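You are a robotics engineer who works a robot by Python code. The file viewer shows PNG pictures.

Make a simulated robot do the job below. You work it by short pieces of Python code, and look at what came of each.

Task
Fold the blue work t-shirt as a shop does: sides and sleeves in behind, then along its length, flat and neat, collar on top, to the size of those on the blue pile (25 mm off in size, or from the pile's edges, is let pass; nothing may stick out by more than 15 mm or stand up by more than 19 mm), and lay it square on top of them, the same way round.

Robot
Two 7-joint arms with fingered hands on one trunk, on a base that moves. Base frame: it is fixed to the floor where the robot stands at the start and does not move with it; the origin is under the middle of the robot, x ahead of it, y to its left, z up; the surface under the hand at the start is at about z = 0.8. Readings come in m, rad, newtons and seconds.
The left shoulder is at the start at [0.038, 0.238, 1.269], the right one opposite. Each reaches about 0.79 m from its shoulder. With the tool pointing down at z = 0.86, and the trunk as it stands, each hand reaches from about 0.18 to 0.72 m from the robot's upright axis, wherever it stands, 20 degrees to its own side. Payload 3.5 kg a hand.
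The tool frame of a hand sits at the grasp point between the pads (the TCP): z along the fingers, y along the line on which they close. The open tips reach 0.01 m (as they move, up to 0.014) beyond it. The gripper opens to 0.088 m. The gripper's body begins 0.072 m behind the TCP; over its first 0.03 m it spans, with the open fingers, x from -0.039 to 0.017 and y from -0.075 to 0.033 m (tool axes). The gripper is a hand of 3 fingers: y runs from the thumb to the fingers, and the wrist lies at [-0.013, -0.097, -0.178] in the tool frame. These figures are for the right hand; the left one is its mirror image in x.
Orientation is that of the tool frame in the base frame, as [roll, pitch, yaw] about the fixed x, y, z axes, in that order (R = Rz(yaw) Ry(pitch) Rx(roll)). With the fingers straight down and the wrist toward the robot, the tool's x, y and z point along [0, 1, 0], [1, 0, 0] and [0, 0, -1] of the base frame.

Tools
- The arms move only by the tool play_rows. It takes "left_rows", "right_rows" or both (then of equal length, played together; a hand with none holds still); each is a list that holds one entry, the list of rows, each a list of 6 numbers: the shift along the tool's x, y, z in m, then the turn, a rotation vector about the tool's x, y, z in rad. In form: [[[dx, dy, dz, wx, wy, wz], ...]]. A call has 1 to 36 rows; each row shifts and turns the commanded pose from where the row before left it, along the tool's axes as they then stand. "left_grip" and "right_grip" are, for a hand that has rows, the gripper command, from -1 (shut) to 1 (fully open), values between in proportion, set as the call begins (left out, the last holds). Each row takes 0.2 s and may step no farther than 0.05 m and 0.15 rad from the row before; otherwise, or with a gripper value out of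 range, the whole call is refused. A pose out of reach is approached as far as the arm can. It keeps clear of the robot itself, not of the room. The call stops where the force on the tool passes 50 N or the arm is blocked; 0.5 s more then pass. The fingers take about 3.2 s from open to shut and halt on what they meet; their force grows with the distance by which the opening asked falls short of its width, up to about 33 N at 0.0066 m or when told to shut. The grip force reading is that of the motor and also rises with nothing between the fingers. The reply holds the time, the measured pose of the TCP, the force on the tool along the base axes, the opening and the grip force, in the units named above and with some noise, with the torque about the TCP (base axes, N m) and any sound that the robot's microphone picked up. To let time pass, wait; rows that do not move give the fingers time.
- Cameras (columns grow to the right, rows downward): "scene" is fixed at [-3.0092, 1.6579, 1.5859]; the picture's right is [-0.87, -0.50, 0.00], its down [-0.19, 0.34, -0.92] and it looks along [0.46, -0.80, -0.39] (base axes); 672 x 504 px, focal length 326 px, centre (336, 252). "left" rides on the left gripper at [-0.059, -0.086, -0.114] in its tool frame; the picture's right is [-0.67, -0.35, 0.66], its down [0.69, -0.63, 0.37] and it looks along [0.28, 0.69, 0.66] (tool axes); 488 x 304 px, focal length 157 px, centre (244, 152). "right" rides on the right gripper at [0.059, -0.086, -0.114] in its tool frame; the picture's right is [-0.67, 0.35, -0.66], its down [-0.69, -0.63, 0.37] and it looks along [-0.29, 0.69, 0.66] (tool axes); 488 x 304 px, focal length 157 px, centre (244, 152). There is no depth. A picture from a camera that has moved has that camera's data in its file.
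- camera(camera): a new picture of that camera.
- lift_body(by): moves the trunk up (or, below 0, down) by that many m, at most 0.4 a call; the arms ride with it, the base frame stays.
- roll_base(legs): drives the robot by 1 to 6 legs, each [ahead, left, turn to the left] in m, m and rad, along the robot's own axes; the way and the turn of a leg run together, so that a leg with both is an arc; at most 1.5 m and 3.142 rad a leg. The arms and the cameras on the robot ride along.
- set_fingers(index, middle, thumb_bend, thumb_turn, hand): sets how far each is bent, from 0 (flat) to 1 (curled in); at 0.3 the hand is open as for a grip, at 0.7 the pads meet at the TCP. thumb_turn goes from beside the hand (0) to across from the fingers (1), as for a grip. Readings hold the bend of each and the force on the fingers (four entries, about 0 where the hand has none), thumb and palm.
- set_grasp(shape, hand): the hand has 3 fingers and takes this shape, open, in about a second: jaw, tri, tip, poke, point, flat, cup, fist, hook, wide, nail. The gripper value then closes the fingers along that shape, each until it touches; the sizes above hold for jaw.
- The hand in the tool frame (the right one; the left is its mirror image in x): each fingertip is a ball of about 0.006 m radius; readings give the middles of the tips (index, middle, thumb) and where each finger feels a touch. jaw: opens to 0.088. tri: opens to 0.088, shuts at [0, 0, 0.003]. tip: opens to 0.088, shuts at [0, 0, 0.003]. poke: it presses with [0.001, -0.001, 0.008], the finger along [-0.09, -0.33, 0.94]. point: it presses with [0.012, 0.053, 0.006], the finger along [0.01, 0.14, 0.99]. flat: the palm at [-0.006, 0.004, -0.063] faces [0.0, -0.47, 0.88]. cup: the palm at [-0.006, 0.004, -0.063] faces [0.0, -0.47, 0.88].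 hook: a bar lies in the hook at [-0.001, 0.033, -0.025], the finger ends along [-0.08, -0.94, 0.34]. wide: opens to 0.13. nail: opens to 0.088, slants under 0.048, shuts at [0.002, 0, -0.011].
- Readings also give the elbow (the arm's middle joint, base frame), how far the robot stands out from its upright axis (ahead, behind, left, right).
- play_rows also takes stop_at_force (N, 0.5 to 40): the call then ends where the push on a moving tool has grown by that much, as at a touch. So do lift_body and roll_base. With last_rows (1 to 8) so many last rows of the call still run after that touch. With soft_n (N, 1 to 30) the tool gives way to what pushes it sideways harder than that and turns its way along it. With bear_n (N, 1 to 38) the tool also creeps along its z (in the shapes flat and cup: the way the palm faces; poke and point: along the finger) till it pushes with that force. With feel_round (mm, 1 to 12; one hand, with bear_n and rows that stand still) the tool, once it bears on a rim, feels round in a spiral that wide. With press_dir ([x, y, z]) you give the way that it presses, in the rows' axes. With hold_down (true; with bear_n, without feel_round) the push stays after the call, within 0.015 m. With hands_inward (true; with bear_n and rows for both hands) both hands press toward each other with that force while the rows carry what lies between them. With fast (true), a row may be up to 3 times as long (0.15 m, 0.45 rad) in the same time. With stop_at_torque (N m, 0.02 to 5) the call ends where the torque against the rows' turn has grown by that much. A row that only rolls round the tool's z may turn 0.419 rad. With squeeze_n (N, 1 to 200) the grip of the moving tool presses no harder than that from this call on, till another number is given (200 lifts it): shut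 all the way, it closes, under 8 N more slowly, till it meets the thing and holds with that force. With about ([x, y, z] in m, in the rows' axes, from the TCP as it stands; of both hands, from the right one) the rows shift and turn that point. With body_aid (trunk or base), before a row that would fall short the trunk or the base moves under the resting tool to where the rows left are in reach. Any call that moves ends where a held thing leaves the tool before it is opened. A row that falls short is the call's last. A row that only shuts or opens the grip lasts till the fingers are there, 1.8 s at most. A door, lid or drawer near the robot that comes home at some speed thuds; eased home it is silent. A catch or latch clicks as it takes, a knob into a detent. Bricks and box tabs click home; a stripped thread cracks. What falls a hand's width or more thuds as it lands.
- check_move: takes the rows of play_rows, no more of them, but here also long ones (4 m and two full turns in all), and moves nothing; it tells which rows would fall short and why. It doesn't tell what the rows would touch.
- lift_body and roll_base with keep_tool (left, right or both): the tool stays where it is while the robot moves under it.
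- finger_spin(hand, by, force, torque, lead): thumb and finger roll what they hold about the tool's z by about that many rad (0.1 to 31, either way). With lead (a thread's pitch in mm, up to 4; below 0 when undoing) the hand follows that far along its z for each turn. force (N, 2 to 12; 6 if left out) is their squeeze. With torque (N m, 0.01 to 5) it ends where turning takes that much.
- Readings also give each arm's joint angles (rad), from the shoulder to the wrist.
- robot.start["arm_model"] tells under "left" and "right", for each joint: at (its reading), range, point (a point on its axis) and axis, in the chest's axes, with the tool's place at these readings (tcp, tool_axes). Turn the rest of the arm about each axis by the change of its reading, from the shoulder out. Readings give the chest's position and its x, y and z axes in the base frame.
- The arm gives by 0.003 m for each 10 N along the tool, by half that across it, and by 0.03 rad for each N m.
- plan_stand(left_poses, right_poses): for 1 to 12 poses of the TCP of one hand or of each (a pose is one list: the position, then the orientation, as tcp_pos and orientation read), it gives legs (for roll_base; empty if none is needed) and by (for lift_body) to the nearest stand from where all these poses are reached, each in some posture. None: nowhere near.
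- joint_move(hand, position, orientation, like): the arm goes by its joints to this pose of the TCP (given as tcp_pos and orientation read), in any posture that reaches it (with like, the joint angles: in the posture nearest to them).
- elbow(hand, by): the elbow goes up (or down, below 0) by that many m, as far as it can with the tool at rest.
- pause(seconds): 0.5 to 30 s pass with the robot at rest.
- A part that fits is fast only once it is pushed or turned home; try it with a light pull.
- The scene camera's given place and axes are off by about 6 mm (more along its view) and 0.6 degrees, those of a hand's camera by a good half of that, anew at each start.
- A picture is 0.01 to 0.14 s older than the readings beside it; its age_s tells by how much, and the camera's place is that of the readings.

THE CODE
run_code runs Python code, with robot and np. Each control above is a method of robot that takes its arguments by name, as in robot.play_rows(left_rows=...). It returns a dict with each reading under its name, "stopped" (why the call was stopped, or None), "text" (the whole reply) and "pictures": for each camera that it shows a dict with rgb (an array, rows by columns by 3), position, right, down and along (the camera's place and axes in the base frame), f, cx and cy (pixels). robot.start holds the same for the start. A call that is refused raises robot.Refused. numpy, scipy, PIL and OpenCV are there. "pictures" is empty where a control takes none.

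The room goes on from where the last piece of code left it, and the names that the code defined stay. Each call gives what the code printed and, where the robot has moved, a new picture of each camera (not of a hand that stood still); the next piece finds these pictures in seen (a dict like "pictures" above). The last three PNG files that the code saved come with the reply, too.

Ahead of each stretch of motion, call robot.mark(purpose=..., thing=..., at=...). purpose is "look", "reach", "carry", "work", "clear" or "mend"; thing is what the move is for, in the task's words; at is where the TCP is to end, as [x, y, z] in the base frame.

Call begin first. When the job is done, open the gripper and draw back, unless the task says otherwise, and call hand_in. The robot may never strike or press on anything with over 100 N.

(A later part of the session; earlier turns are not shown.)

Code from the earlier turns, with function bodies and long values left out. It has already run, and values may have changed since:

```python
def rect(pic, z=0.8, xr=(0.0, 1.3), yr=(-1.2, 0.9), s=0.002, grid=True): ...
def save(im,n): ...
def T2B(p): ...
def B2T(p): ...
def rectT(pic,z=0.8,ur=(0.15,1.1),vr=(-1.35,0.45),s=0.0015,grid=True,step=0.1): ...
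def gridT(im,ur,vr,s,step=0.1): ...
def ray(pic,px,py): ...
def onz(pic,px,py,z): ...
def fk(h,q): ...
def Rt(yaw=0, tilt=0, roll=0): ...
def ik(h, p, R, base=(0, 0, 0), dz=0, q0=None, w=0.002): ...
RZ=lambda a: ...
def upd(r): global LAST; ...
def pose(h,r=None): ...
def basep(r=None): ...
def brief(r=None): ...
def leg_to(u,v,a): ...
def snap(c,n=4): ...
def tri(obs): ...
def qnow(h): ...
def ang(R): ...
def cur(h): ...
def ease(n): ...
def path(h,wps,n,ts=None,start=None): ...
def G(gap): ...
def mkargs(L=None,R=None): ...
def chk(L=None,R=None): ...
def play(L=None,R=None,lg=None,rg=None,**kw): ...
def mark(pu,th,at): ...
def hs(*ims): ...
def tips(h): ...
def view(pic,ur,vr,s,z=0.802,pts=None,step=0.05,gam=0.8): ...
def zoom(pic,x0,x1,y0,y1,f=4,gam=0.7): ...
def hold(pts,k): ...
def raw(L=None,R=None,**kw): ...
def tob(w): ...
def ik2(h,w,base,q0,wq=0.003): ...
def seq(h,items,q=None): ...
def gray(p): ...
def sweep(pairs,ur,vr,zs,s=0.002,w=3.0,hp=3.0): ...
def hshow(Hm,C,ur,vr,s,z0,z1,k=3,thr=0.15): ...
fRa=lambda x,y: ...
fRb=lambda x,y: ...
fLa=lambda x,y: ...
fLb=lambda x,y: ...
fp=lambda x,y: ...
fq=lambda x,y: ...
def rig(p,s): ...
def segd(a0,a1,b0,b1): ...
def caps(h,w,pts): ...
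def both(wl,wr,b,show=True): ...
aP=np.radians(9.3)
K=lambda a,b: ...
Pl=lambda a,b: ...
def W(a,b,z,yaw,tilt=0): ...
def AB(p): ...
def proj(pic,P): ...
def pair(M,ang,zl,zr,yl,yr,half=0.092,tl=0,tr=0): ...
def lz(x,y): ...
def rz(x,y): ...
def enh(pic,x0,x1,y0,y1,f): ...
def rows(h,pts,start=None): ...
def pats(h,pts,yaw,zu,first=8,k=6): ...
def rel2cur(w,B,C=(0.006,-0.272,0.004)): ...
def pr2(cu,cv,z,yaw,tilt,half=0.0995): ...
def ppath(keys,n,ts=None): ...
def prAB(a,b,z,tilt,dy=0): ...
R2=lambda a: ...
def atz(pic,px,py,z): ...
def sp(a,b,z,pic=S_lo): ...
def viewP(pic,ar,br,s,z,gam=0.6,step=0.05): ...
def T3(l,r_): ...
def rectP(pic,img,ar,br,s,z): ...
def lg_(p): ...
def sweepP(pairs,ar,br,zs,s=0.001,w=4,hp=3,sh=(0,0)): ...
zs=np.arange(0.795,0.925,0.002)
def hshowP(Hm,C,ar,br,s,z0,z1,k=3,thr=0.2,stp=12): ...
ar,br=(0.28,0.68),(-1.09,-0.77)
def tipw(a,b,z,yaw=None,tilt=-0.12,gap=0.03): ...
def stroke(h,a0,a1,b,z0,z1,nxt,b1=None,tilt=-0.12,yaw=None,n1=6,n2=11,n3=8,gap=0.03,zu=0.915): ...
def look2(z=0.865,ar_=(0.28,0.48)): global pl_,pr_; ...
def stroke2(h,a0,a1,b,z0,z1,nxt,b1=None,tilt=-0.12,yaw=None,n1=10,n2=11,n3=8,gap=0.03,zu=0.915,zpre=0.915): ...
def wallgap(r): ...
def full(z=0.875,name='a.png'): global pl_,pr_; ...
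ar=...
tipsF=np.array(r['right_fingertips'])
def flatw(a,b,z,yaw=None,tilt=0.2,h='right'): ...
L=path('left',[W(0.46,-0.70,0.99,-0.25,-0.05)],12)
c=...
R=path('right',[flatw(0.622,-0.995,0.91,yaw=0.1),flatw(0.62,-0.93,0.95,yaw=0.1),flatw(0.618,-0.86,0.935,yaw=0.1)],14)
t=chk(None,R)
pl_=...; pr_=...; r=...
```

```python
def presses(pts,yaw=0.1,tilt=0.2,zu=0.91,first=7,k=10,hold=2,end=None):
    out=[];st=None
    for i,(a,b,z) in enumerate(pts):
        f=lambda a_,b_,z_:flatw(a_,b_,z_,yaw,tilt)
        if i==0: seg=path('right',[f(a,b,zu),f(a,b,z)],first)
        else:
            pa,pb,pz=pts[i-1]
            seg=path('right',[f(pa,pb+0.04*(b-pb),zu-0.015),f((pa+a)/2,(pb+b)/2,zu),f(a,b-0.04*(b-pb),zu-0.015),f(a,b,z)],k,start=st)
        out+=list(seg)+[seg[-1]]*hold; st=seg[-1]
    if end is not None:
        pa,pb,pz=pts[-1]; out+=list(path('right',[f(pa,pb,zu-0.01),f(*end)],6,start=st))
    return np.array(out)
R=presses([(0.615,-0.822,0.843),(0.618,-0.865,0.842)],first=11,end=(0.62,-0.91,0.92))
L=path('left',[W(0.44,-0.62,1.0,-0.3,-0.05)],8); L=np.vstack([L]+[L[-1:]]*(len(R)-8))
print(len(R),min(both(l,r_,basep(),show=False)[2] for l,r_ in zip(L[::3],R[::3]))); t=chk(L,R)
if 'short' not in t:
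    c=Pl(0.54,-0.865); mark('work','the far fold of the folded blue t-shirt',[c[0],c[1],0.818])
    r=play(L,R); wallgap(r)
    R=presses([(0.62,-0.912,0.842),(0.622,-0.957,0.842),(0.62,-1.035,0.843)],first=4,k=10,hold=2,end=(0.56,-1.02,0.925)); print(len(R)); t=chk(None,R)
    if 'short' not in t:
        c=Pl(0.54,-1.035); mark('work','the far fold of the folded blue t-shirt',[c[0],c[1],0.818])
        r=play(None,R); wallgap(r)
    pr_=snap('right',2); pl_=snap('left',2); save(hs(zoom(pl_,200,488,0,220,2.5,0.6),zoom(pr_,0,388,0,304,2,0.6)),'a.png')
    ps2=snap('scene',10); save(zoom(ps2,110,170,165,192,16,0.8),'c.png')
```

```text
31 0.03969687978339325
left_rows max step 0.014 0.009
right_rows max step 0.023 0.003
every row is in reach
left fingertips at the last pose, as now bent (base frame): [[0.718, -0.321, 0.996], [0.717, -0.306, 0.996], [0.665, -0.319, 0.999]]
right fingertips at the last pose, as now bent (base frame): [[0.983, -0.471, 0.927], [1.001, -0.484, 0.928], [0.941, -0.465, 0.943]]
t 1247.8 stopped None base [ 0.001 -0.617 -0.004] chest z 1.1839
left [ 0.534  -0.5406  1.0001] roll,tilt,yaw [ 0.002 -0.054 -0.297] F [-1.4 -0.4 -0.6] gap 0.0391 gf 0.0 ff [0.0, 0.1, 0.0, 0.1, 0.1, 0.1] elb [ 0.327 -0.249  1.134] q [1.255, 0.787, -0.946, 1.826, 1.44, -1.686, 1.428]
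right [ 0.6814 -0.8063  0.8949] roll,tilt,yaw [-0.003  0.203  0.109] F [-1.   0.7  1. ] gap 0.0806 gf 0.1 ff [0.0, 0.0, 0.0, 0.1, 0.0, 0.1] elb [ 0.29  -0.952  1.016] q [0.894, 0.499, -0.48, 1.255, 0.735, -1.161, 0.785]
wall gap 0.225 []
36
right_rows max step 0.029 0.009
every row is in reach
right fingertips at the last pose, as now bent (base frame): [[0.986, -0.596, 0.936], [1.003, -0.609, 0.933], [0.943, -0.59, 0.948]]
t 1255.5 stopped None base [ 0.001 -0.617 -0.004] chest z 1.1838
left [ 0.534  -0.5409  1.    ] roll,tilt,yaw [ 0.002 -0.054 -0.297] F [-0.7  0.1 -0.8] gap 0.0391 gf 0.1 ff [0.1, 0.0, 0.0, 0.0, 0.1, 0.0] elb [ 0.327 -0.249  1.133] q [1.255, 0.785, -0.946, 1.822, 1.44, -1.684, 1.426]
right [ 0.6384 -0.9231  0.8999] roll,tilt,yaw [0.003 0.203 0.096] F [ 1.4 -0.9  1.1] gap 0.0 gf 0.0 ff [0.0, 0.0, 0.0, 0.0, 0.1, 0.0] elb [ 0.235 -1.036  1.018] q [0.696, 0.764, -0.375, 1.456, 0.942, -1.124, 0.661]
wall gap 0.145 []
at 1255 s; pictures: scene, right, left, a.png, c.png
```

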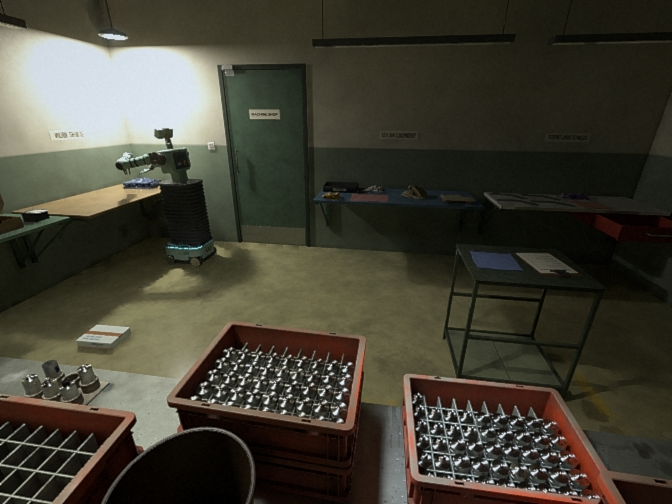

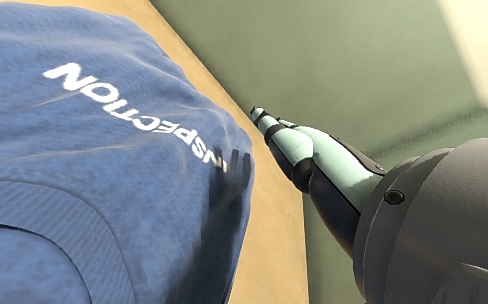

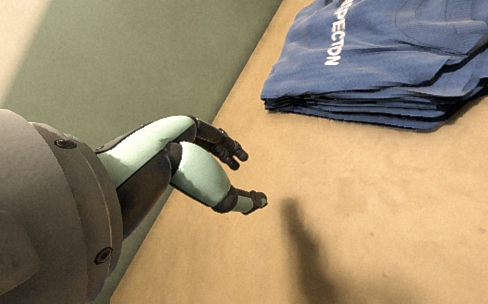

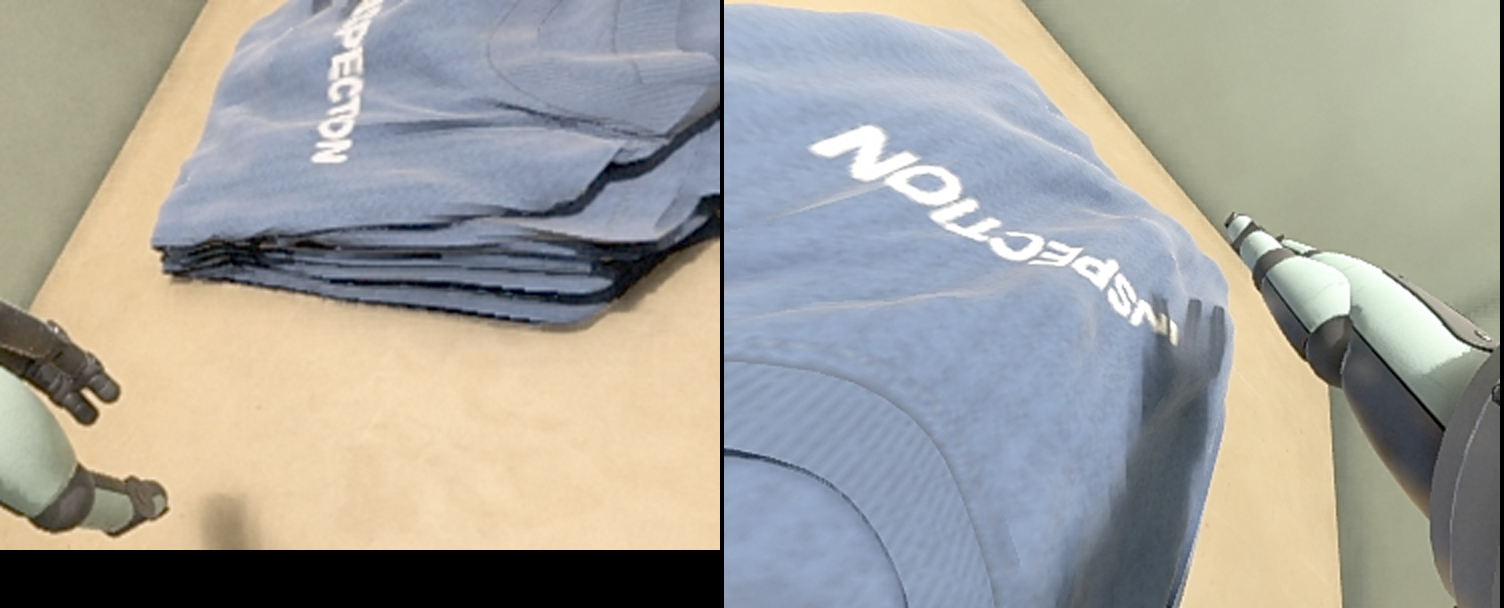

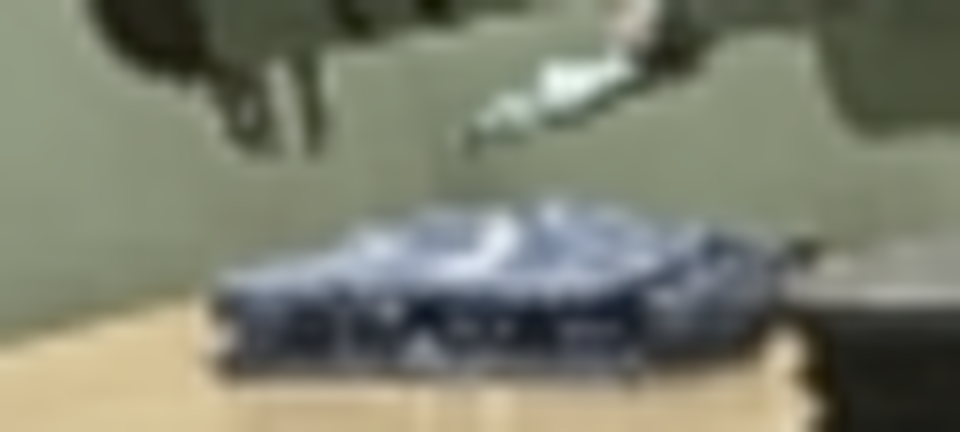

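```python
R=presses([(0.555,-1.02,0.844),(0.555,-0.962,0.844),(0.55,-0.868,0.845)],first=6,k=10,hold=2); print(len(R)); t=chk(None,R)
if 'short' not in t:
    c=Pl(0.47,-0.868); mark('work','the humps on the folded blue t-shirt',[c[0],c[1],0.82])
    r=play(None,R); wallgap(r)
    A=path('right',[flatw(0.55,-0.868,0.9,0.1),flatw(0.52,-0.91,0.915,0.1),flatw(0.49,-0.95,0.9,0.1),flatw(0.49,-0.952,0.845,0.1)],11)
    B=path('right',[flatw(0.49,-0.954,0.9,0.1),flatw(0.49,-0.98,0.912,0.1),flatw(0.49,-1.008,0.9,0.1),flatw(0.49,-1.01,0.845,0.1)],10,start=A[-1])
    Cc=path('right',[flatw(0.49,-1.01,0.91,0.1),W(0.43,-1.0,0.975,aP+0.05,-0.05)],11,start=B[-1])
    R=np.vstack([A,A[-1:],A[-1:],B,B[-1:],B[-1:],Cc])
    L=np.vstack([[cur('left')]*24,path('left',[W(0.43,-0.775,0.99,aP-0.2,-0.08)],12)])
    print(len(R),len(L),min(both(l,r_,basep(),show=False)[2] for l,r_ in zip(L[20::3],R[20::3]))); t=chk(L,R)
    if 'short' not in t:
        c=Pl(0.41,-1.01); mark('work','the humps on the folded blue t-shirt',[c[0],c[1],0.82])
        r=play(L,R); wallgap(r); full(); P15L,P15R=pl_,pr_
    ps2=snap('scene',10); save(zoom(ps2,110,170,165,192,16,0.8),'c.png')
```

```text
32
right_rows max step 0.031 0.003
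every row is in reach
right fingertips at the last pose, as now bent (base frame): [[0.903, -0.469, 0.856], [0.919, -0.482, 0.853], [0.86, -0.463, 0.868]]
t 1262.3 stopped None base [ 0.001 -0.617 -0.004] chest z 1.184
left [ 0.5339 -0.5403  1.    ] roll,tilt,yaw [ 0.002 -0.054 -0.297] F [-0.4  0.  -0.1] gap 0.0391 gf 0.1 ff [0.1, 0.0, 0.0, 0.1, 0.0, 0.0] elb [ 0.327 -0.249  1.133] q [1.255, 0.785, -0.946, 1.822, 1.44, -1.684, 1.426]
right [ 0.6047 -0.7756  0.8206] roll,tilt,yaw [-0.003  0.203  0.1  ] F [1.9 0.8 4.9] gap 0.0 gf 0.1 ff [0.0, 0.0, 0.1, 0.1, 0.0, 0.0] elb [ 0.232 -0.956  0.959] q [0.644, 0.456, -0.543, 1.494, 0.506, -1.171, 0.967]
wall gap 0.225 []
36 36 0.07870953175590512
left_rows max step 0.018 0.03
right_rows max step 0.031 0.057
every row is in reach
left fingertips at the last pose, as now bent (base frame): [[0.786, -0.454, 0.986], [0.782, -0.439, 0.986], [0.736, -0.465, 0.991]]
right fingertips at the last pose, as now bent (base frame): [[0.937, -0.597, 0.991], [0.955, -0.608, 0.99], [0.897, -0.595, 1.012]]
t 1271.0 stopped None base [ 0.001 -0.617 -0.004] chest z 1.1844
left [ 0.55   -0.6965  0.9906] roll,tilt,yaw [-0.002 -0.074 -0.04 ] F [ 0.2  1.7 -0.5] gap 0.0391 gf 0.0 ff [0.0, 0.0, 0.0, 0.0, 0.1, 0.0] elb [ 0.361 -0.411  1.147] q [1.491, 0.283, -1.093, 1.344, 1.382, -1.831, 1.824]
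right [ 0.5868 -0.9172  0.9737] roll,tilt,yaw [ 0.007 -0.058  0.211] F [-1.3 -0.1  1.4] gap 0.0806 gf 0.2 ff [0.0, 0.0, 0.0, 0.1, 0.0, 0.0] elb [ 0.251 -1.06   1.074] q [0.84, 0.922, -0.398, 1.585, 1.44, -1.618, 0.784]
wall gap 0.115 []
at 1271 s; pictures: scene, right, left, a.png, c.png
```

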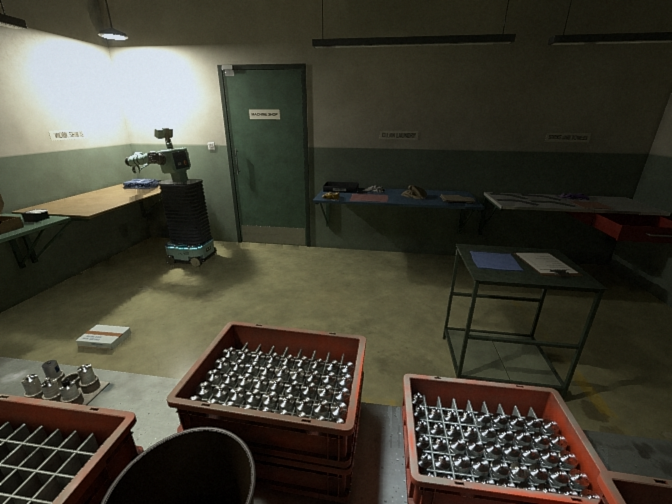

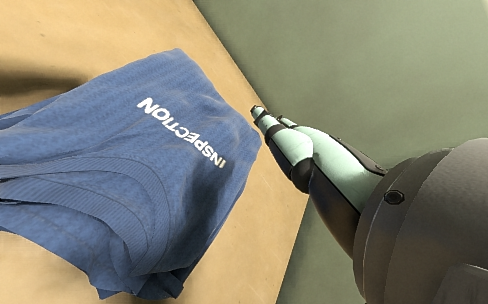

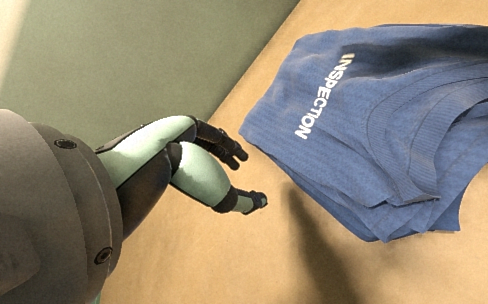

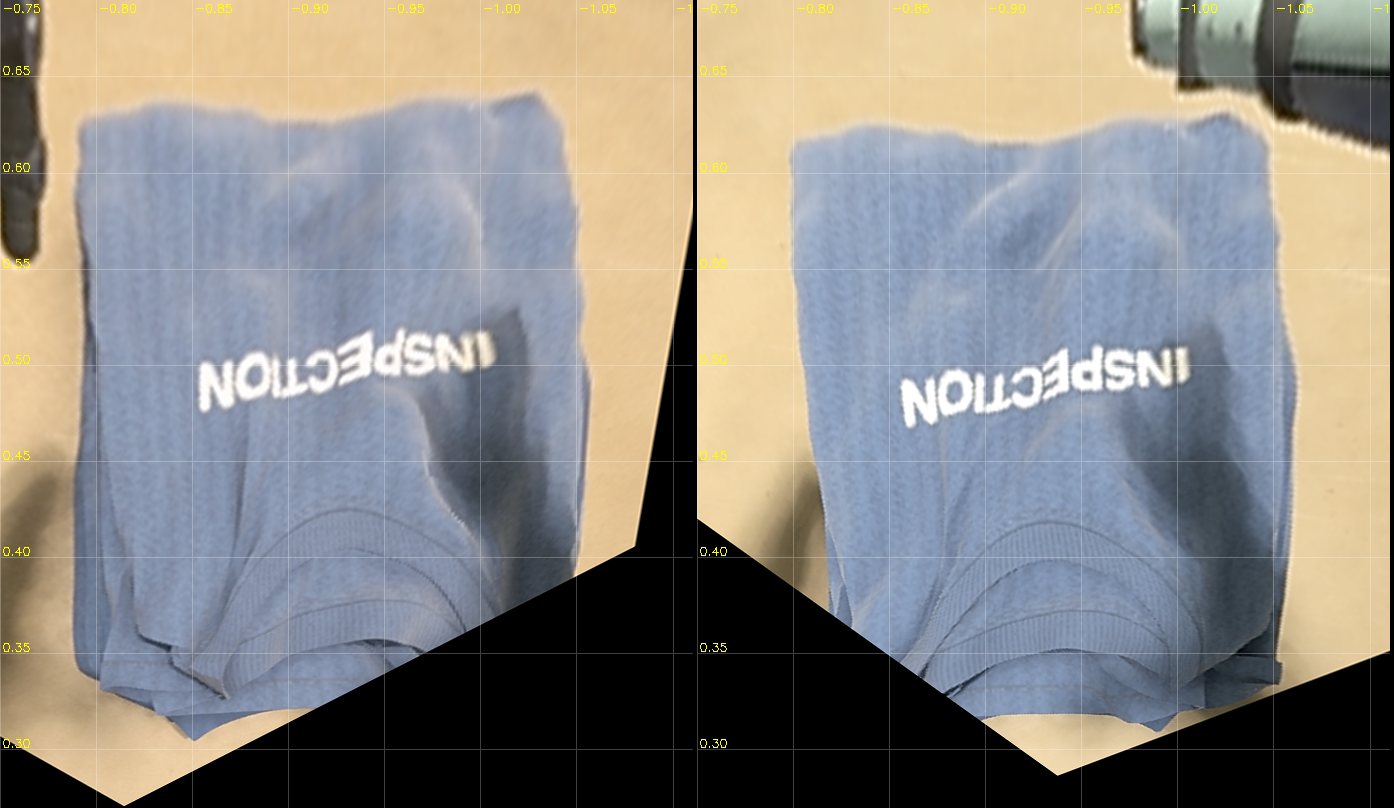

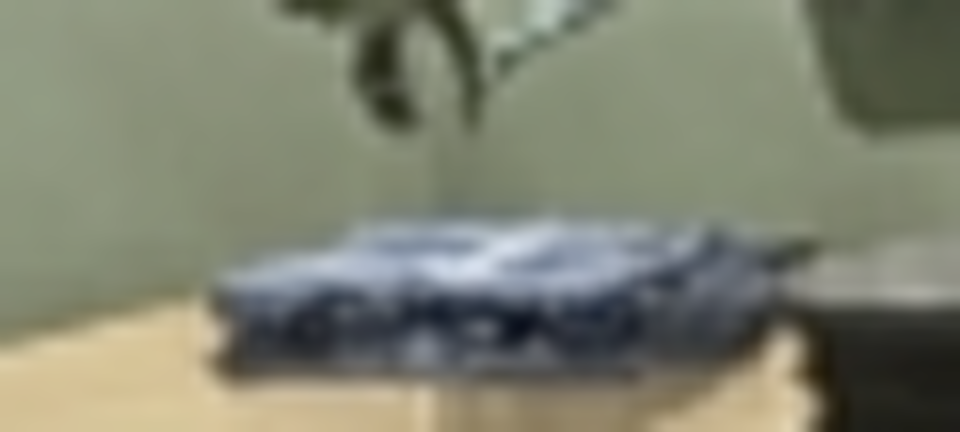

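```python
c=Pl(0.375,-0.93); mark('reach','the collar end of the folded blue t-shirt',[c[0],c[1],0.98])
L=path('left',[W(0.385,-0.815,0.99,aP-0.2,-0.08)],8); R=path('right',[W(0.385,-1.035,0.975,aP+0.05,-0.05)],8); t=chk(L,R)
if 'short' not in t:
    r=play(L,R); wallgap(r); full(0.865); P16L,P16R=pl_,pr_
    Hm,C=sweepP([(P15L,P16L),(P15R,P16R)],ar,br,zs); save(hshowP(Hm,C,ar,br,0.001,0.83,0.92),'b.png')
```

```text
left_rows max step 0.01 0.001
right_rows max step 0.01 0.002
every row is in reach
left fingertips at the last pose, as now bent (base frame): [[0.767, -0.51, 0.985], [0.762, -0.496, 0.985], [0.716, -0.521, 0.99]]
right fingertips at the last pose, as now bent (base frame): [[0.914, -0.652, 0.993], [0.931, -0.662, 0.988], [0.874, -0.648, 1.013]]
t 1273.2 stopped None base [ 0.001 -0.617 -0.004] chest z 1.1844
left [ 0.5111 -0.7421  0.99  ] roll,tilt,yaw [-0.003 -0.082 -0.04 ] F [-1.2  0.2  0.4] gap 0.0391 gf 0.0 ff [0.1, 0.0, 0.1, 0.1, 0.0, 0.1] elb [ 0.356 -0.446  1.15 ] q [1.531, 0.175, -1.121, 1.34, 1.419, -1.909, 1.967]
right [ 0.5476 -0.9589  0.9756] roll,tilt,yaw [-0.002 -0.049  0.211] F [ 1.  -0.8  2.9] gap 0.0806 gf 0.0 ff [0.0, 0.1, 0.0, 0.0, 0.0, 0.0] elb [ 0.208 -1.097  1.079] q [0.684, 1.059, -0.307, 1.726, 1.504, -1.58, 0.756]
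wall gap 0.075 []
at 1273 s; pictures: scene, right, left, a.png, b.png
```

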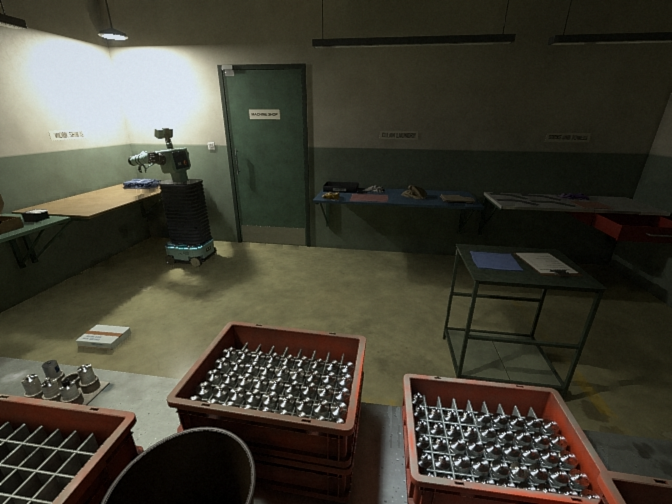

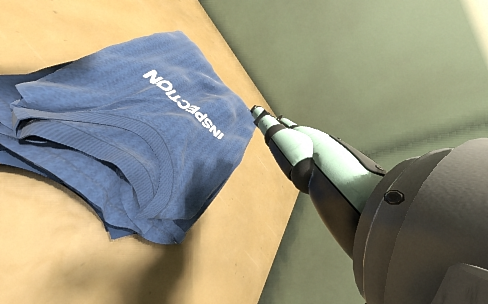

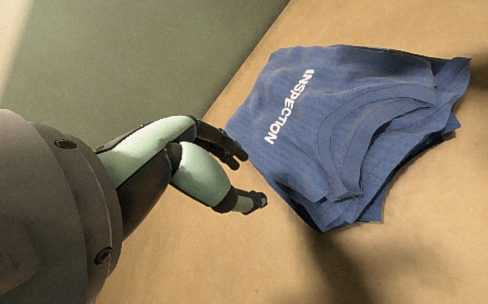

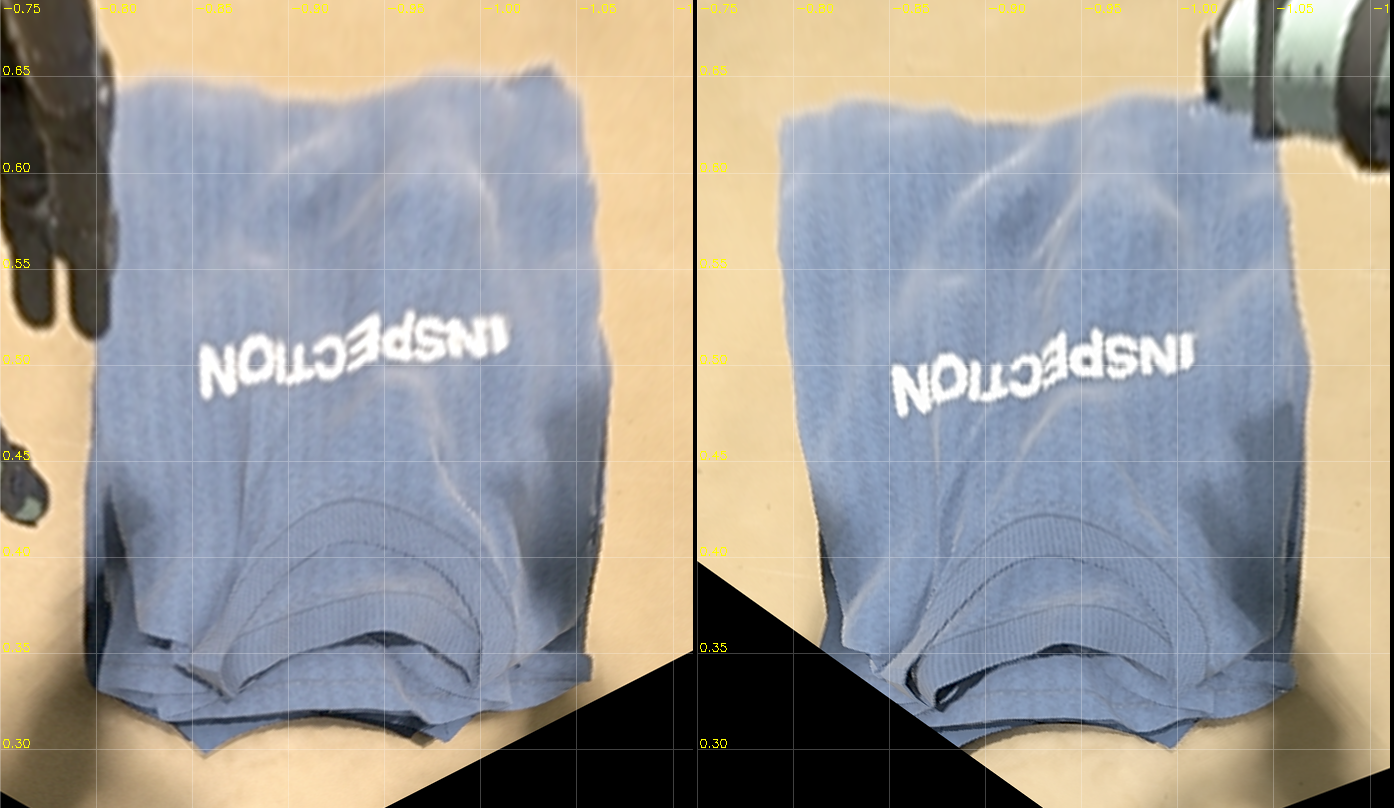

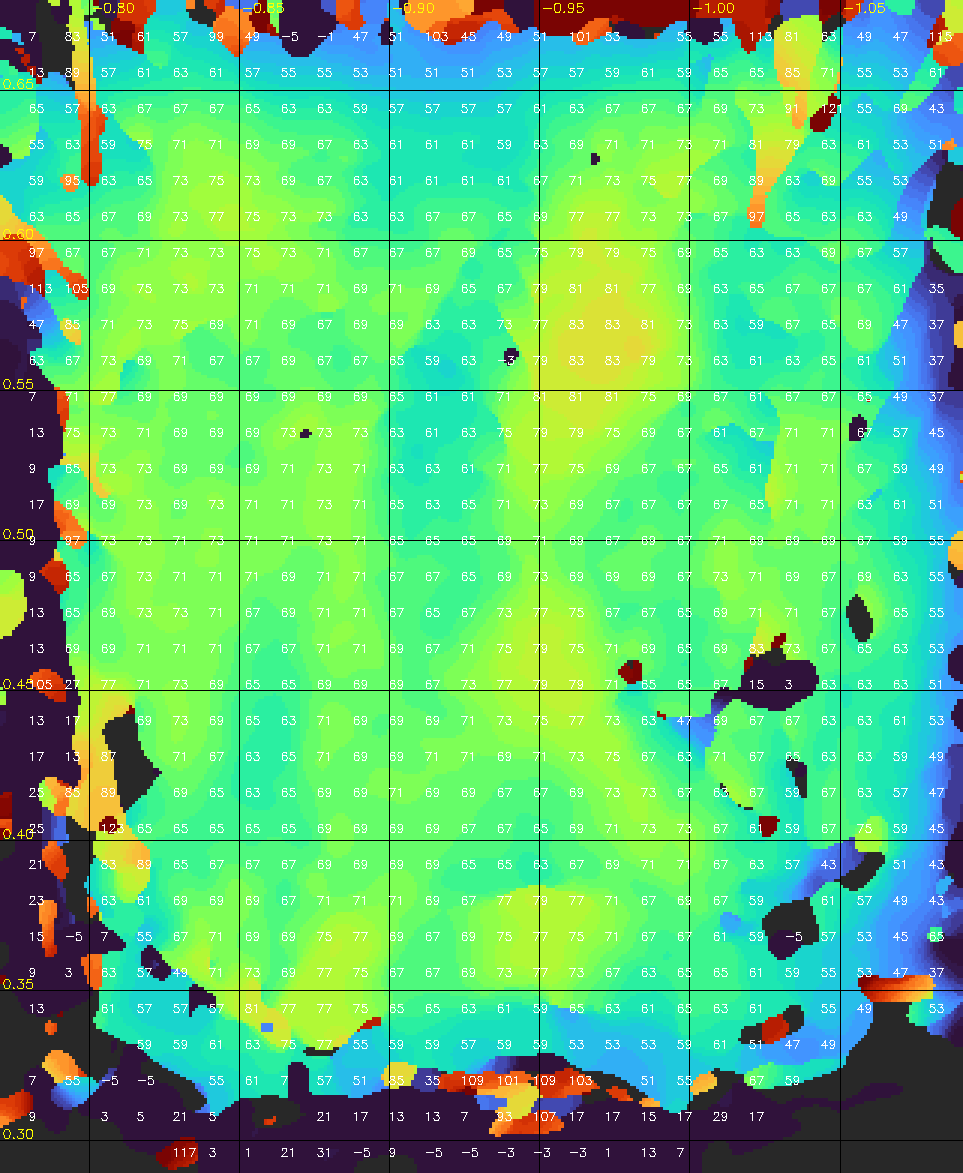

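```python
f=lambda a,b,z:flatw(a,b,z,0.1,0.2)
L=path('left',[W(0.42,-0.63,1.0,-0.3,-0.05)],12)
A=path('right',[f(0.58,-0.96,0.95),f(0.622,-0.845,0.91),f(0.624,-0.843,0.84)],20)
B=path('right',[f(0.624,-0.846,0.895),f(0.61,-0.91,0.912),f(0.598,-0.968,0.895),f(0.598,-0.971,0.839)],11,start=A[-1])
R=np.vstack([A,[A[-1]]*2,B,[B[-1]]*3]); L=np.vstack([L,[L[-1]]*(len(R)-len(L))])
print(len(R),min(both(l,r_,basep(),show=False)[2] for l,r_ in zip(L[::2],R[::2]))); t=chk(L,R)
if 'short' not in t:
    c=Pl(0.515,-0.97); mark('work','the humps on the folded blue t-shirt',[c[0],c[1],0.815])
    r=play(L,R); wallgap(r)
    A=path('right',[f(0.597,-0.97,0.89),f(0.58,-0.96,0.905),f(0.562,-0.95,0.89),f(0.56,-0.95,0.841)],10)
    B=path('right',[f(0.559,-0.95,0.89),f(0.51,-0.95,0.908),f(0.474,-0.95,0.885),f(0.468,-0.95,0.858),f(0.460,-0.95,0.842)],12,start=A[-1])
    Cc=path('right',[f(0.46,-0.95,0.91),W(0.43,-1.0,0.975,aP+0.05,-0.05)],10,start=B[-1])
    R=np.vstack([A,[A[-1]]*2,B,[B[-1]]*2,Cc])
    L=np.vstack([[cur('left')]*25,path('left',[W(0.43,-0.765,0.99,aP-0.2,-0.08)],11)])
    print(len(R),len(L),min(both(l,r_,basep(),show=False)[2] for l,r_ in zip(L[20::2],R[20::2]))); t=chk(L,R)
    if 'short' not in t:
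        c=Pl(0.38,-0.95); mark('work','the humps on the folded blue t-shirt',[c[0],c[1],0.817])
        r=play(L,R); wallgap(r); full(0.865); P17L,P17R=pl_,pr_
```

```text
36 0.08067625567478473
left_rows max step 0.021 0.03
right_rows max step 0.035 0.039
every row is in reach
left fingertips at the last pose, as now bent (base frame): [[0.705, -0.339, 0.996], [0.704, -0.324, 0.996], [0.653, -0.337, 1.0]]
right fingertips at the last pose, as now bent (base frame): [[0.995, -0.536, 0.851], [1.012, -0.547, 0.848], [0.953, -0.529, 0.863]]
t 1281.2 stopped None base [ 0.001 -0.617 -0.004] chest z 1.1842
left [ 0.5158 -0.5533  1.0008] roll,tilt,yaw [-0.002 -0.055 -0.295] F [-1.6  0.6  0.6] gap 0.0391 gf 0.2 ff [0.0, 0.0, 0.1, 0.1, 0.0, 0.0] elb [ 0.329 -0.253  1.134] q [1.262, 0.773, -0.963, 1.881, 1.447, -1.73, 1.515]
right [ 0.6691 -0.869   0.8152] roll,tilt,yaw [-0.007  0.205  0.104] F [ 0.5 -0.5  4.4] gap 0.0806 gf 0.0 ff [0.0, 0.0, 0.1, 0.0, 0.1, 0.0] elb [ 0.264 -0.977  1.   ] q [0.78, 0.565, -0.522, 1.131, 0.714, -0.857, 0.625]
wall gap 0.205 []
36 36 0.08905955478460112
left_rows max step 0.017 0.032
right_rows max step 0.026 0.061
every row is in reach
left fingertips at the last pose, as now bent (base frame): [[0.781, -0.445, 0.985], [0.776, -0.43, 0.985], [0.73, -0.456, 0.99]]
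right fingertips at the last pose, as now bent (base frame): [[0.936, -0.6, 0.991], [0.953, -0.611, 0.986], [0.897, -0.597, 1.012]]
t 1288.9 stopped None base [ 0.001 -0.617 -0.004] chest z 1.1839
left [ 0.5483 -0.6863  0.99  ] roll,tilt,yaw [ 0.009 -0.079 -0.038] F [-0.3  1.2 -0.3] gap 0.0391 gf 0.1 ff [0.0, 0.1, 0.0, 0.1, 0.0, 0.0] elb [ 0.362 -0.403  1.147] q [1.485, 0.311, -1.096, 1.377, 1.401, -1.852, 1.834]
right [ 0.5863 -0.9187  0.9745] roll,tilt,yaw [ 0.01  -0.055  0.216] F [ 0.8 -0.5  0.8] gap 0.0 gf 0.0 ff [0.0, 0.0, 0.0, 0.0, 0.0, 0.0] elb [ 0.251 -1.059  1.069] q [0.827, 0.909, -0.368, 1.588, 1.438, -1.634, 0.771]
wall gap 0.115 []
at 1289 s; pictures: scene, right, left, a.png
```

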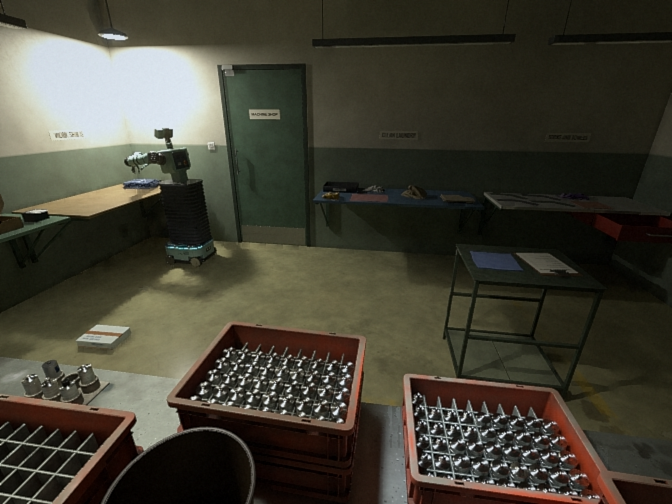

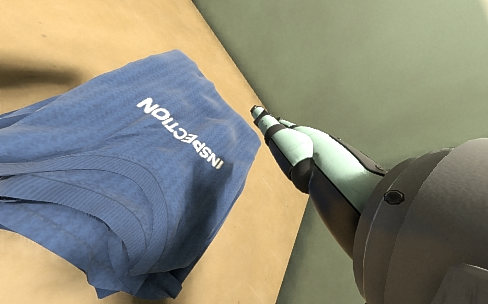

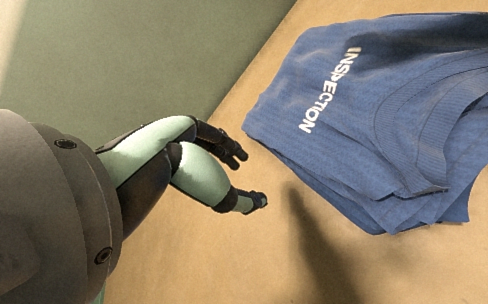

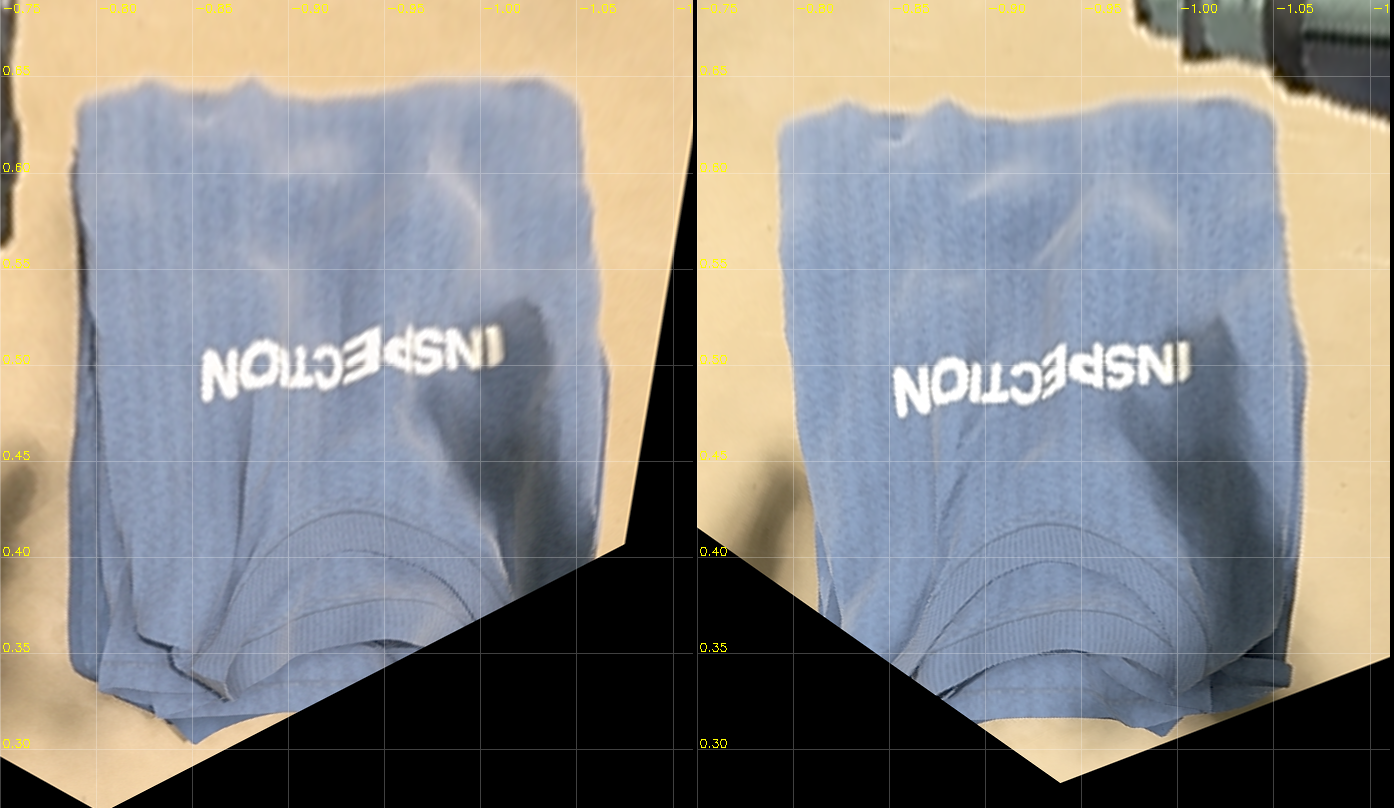

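```python
c=Pl(0.38,-0.93); mark('reach','the collar of the folded blue t-shirt',[c[0],c[1],0.98])
L=path('left',[W(0.38,-0.812,0.985,aP-0.2,-0.08)],8); R=path('right',[W(0.385,-1.035,0.975,aP+0.05,-0.05)],8); t=chk(L,R)
if 'short' not in t:
    r=play(L,R); wallgap(r); full(0.865); P18L,P18R=pl_,pr_
    Hm,C=sweepP([(P17L,P18L),(P17R,P18R)],ar,br,zs); save(hshowP(Hm,C,ar,br,0.001,0.83,0.92),'b.png')
    save(zoom(pl_,270,488,40,250,5,0.6),'c.png')
```

```text
left_rows max step 0.011 0.002
right_rows max step 0.009 0.002
every row is in reach
left fingertips at the last pose, as now bent (base frame): [[0.76, -0.51, 0.98], [0.756, -0.495, 0.98], [0.71, -0.521, 0.985]]
right fingertips at the last pose, as now bent (base frame): [[0.914, -0.651, 0.992], [0.928, -0.665, 0.984], [0.874, -0.648, 1.012]]
t 1291.5 stopped None base [ 0.001 -0.617 -0.004] chest z 1.1839
left [ 0.5056 -0.7394  0.9852] roll,tilt,yaw [-0.005 -0.077 -0.04 ] F [ 0.2 -0.6 -0.5] gap 0.0391 gf 0.1 ff [0.0, 0.1, 0.0, 0.1, 0.1, 0.1] elb [ 0.357 -0.441  1.146] q [1.517, 0.188, -1.133, 1.382, 1.414, -1.916, 1.998]
right [ 0.5466 -0.9598  0.9742] roll,tilt,yaw [-0.005 -0.053  0.206] F [ 0.4 -0.4  2. ] gap 0.0 gf 0.0 ff [0.0, 0.0, 0.0, 0.1, 0.1, 0.1] elb [ 0.208 -1.095  1.073] q [0.675, 1.042, -0.284, 1.728, 1.496, -1.607, 0.763]
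wall gap 0.085 []
at 1292 s; pictures: scene, right, left, a.png, b.png, c.png
```

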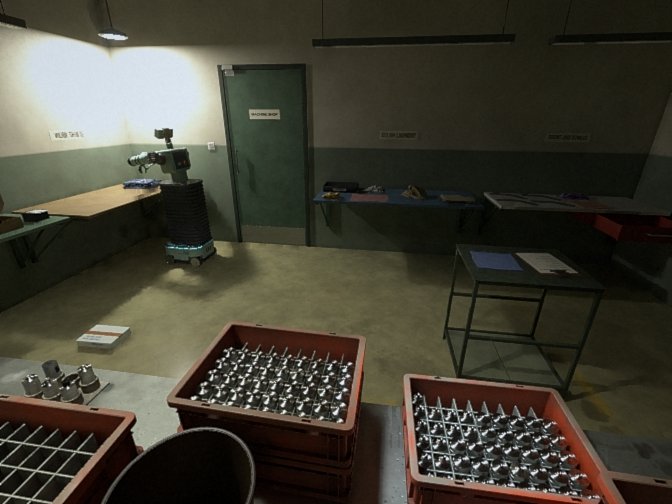

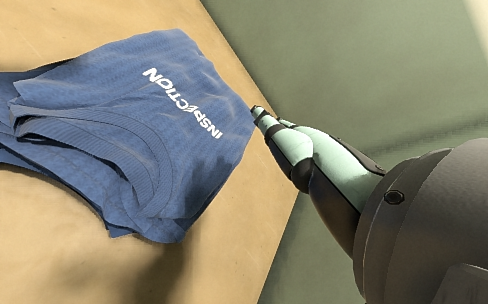

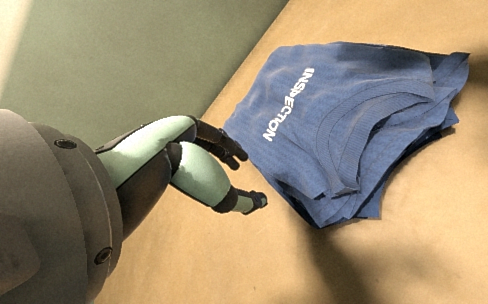

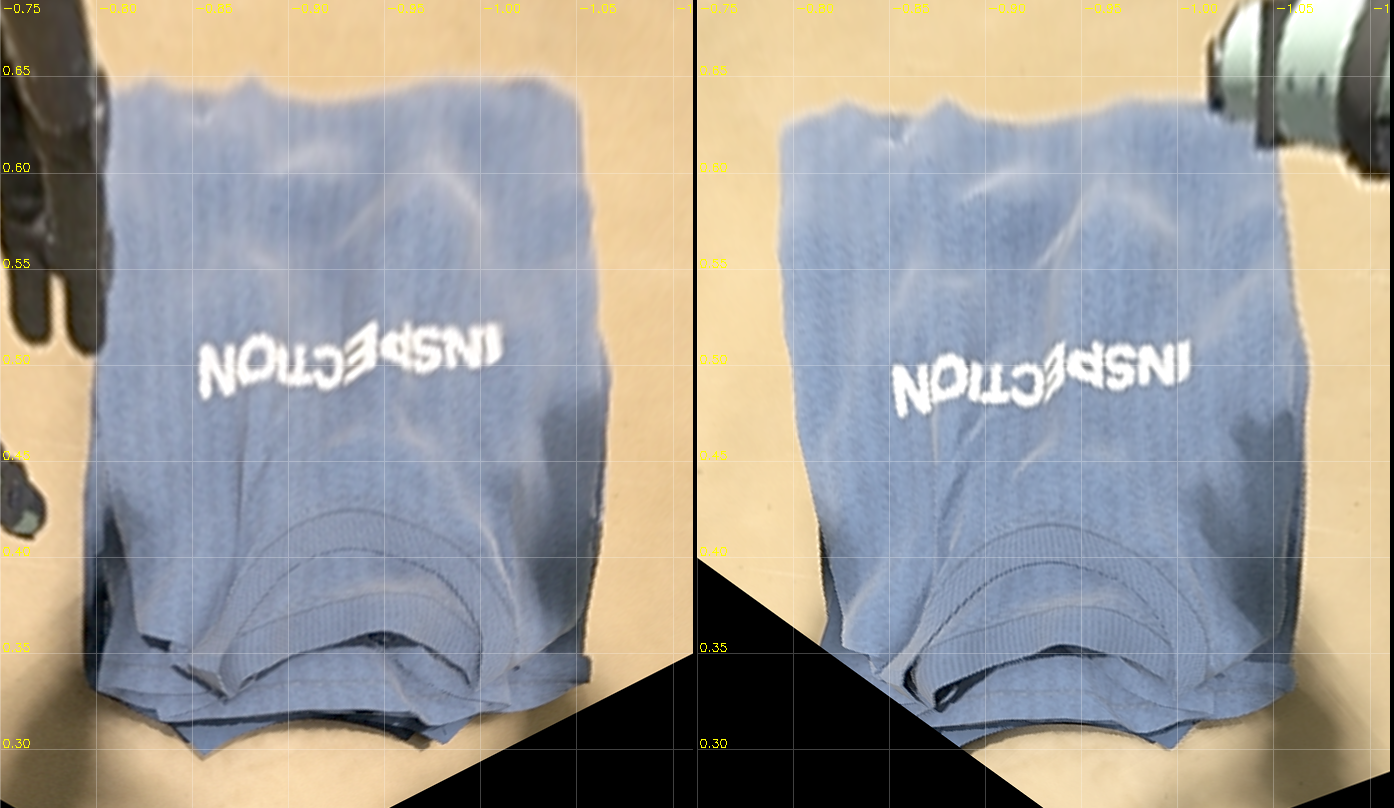

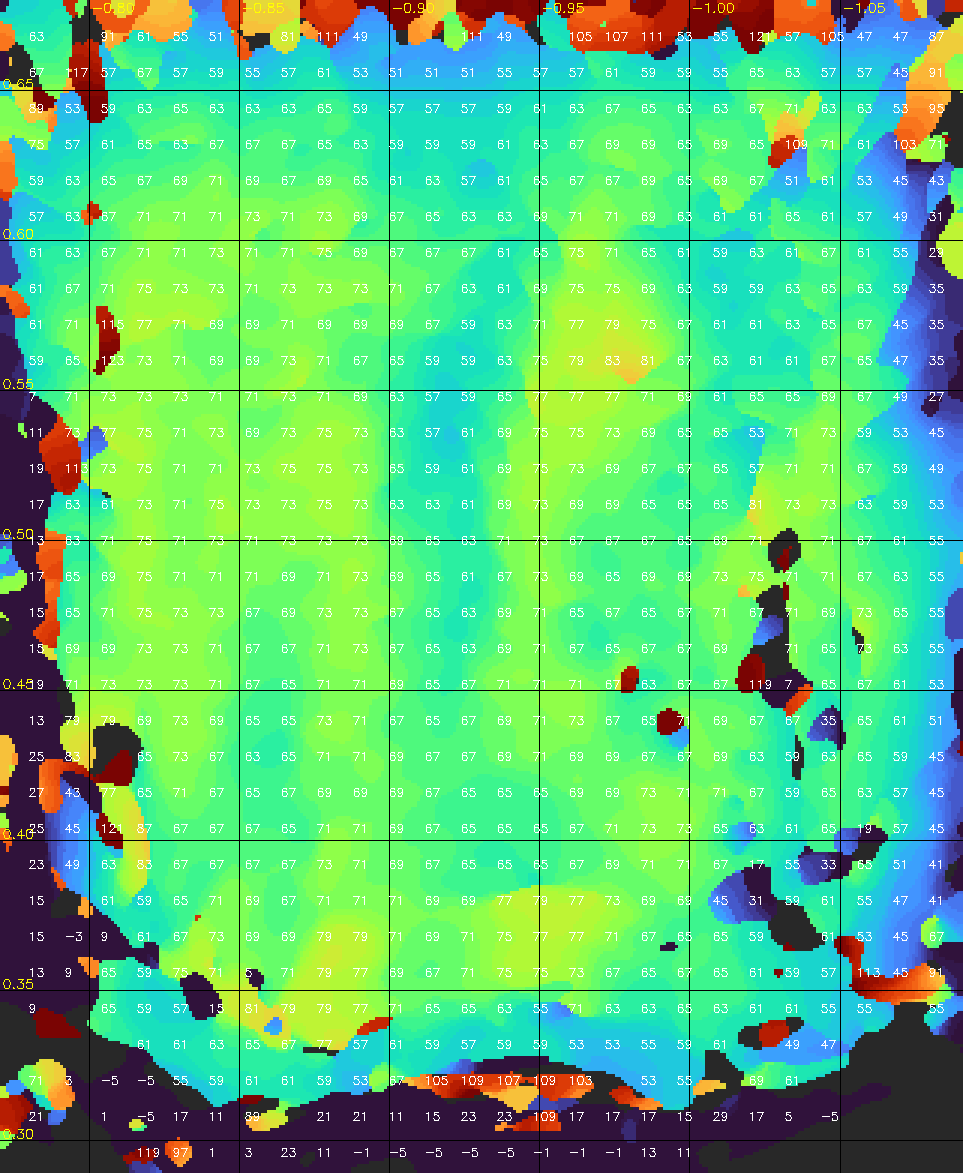

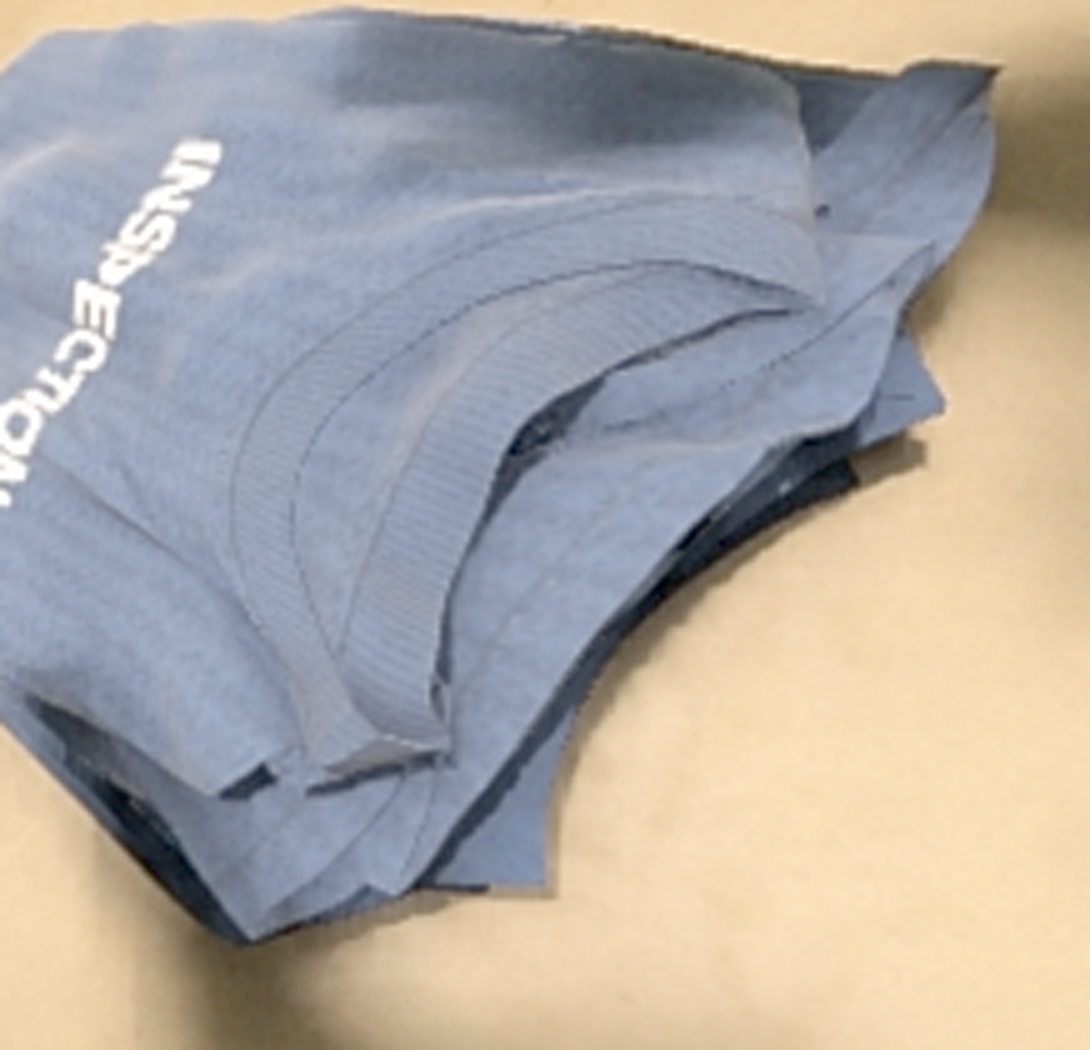

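```python
def elbowmin(R,q0):
    q=np.array(q0); m=0
    for w in R[::2]:
        q,e,pts=ik2('right',w,basep(),q); m=min(m,pts[3][1])
    return m,q
def seq(items,start=None):
    out=[];st=start
    for wps,n,hold in items:
        seg=path('right',wps,n,start=st); out+=list(seg)+[seg[-1]]*hold; st=seg[-1]
    return np.array(out)
R1=seq([([f(0.54,-1.0,0.95),f(0.572,-0.975,0.9),f(0.572,-0.974,0.836)],14,3),
        ([f(0.571,-0.972,0.89),f(0.56,-0.90,0.91),f(0.548,-0.824,0.89),f(0.548,-0.822,0.842)],15,2)])
R2_=seq([([f(0.547,-0.822,0.885),f(0.51,-0.823,0.9),f(0.476,-0.825,0.885),f(0.472,-0.825,0.841)],10,2),
        ([f(0.471,-0.826,0.885),f(0.42,-0.84,0.903),f(0.366,-0.853,0.888),f(0.361,-0.853,0.862),f(0.350,-0.851,0.840)],12,2),
        ([f(0.350,-0.852,0.885),f(0.36,-0.87,0.9),f(0.372,-0.886,0.885),f(0.368,-0.886,0.838)],8,2)],start=R1[-1])
R3=seq([([f(0.368,-0.888,0.885),f(0.376,-0.92,0.9),f(0.384,-0.952,0.885),f(0.378,-0.953,0.837)],10,2),
        ([f(0.378,-0.955,0.885),f(0.378,-0.98,0.898),f(0.376,-1.006,0.882),f(0.372,-1.008,0.858),f(0.361,-1.009,0.842)],11,2),
        ([f(0.361,-1.009,0.90),W(0.43,-1.0,0.975,aP+0.05,-0.05)],11,0)],start=R2_[-1])
q=r['right_joint angles']
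for RR in (R1,R2_,R3):
    m,q=elbowmin(RR,q); print(len(RR),'elbow v min %.3f gap %.3f'%(m,m+1.176))
L1=path('left',[W(0.42,-0.62,1.0,-0.3,-0.05)],12); L1=np.vstack([L1,[L1[-1]]*(len(R1)-12)])
print(min(both(l,r_,basep(),show=False)[2] for l,r_ in zip(L1[::2],R1[::2])),min(both(L1[-1],r_,basep(),show=False)[2] for r_ in R2_[::3]))
t=chk(L1,R1)
```

```text
34 elbow v min -1.091 gap 0.085
36 elbow v min -1.033 gap 0.143
36 elbow v min -1.122 gap 0.054
0.08349396234985462 0.09844262167203477
left_rows max step 0.022 0.03
right_rows max step 0.029 0.054
every row is in reach
left fingertips at the last pose, as now bent (base frame): [[0.7, -0.33, 0.995], [0.699, -0.315, 0.995], [0.648, -0.328, 0.999]]
right fingertips at the last pose, as now bent (base frame): [[0.878, -0.43, 0.855], [0.892, -0.444, 0.849], [0.835, -0.424, 0.867]]
at 1292 s; pictures: scene
```

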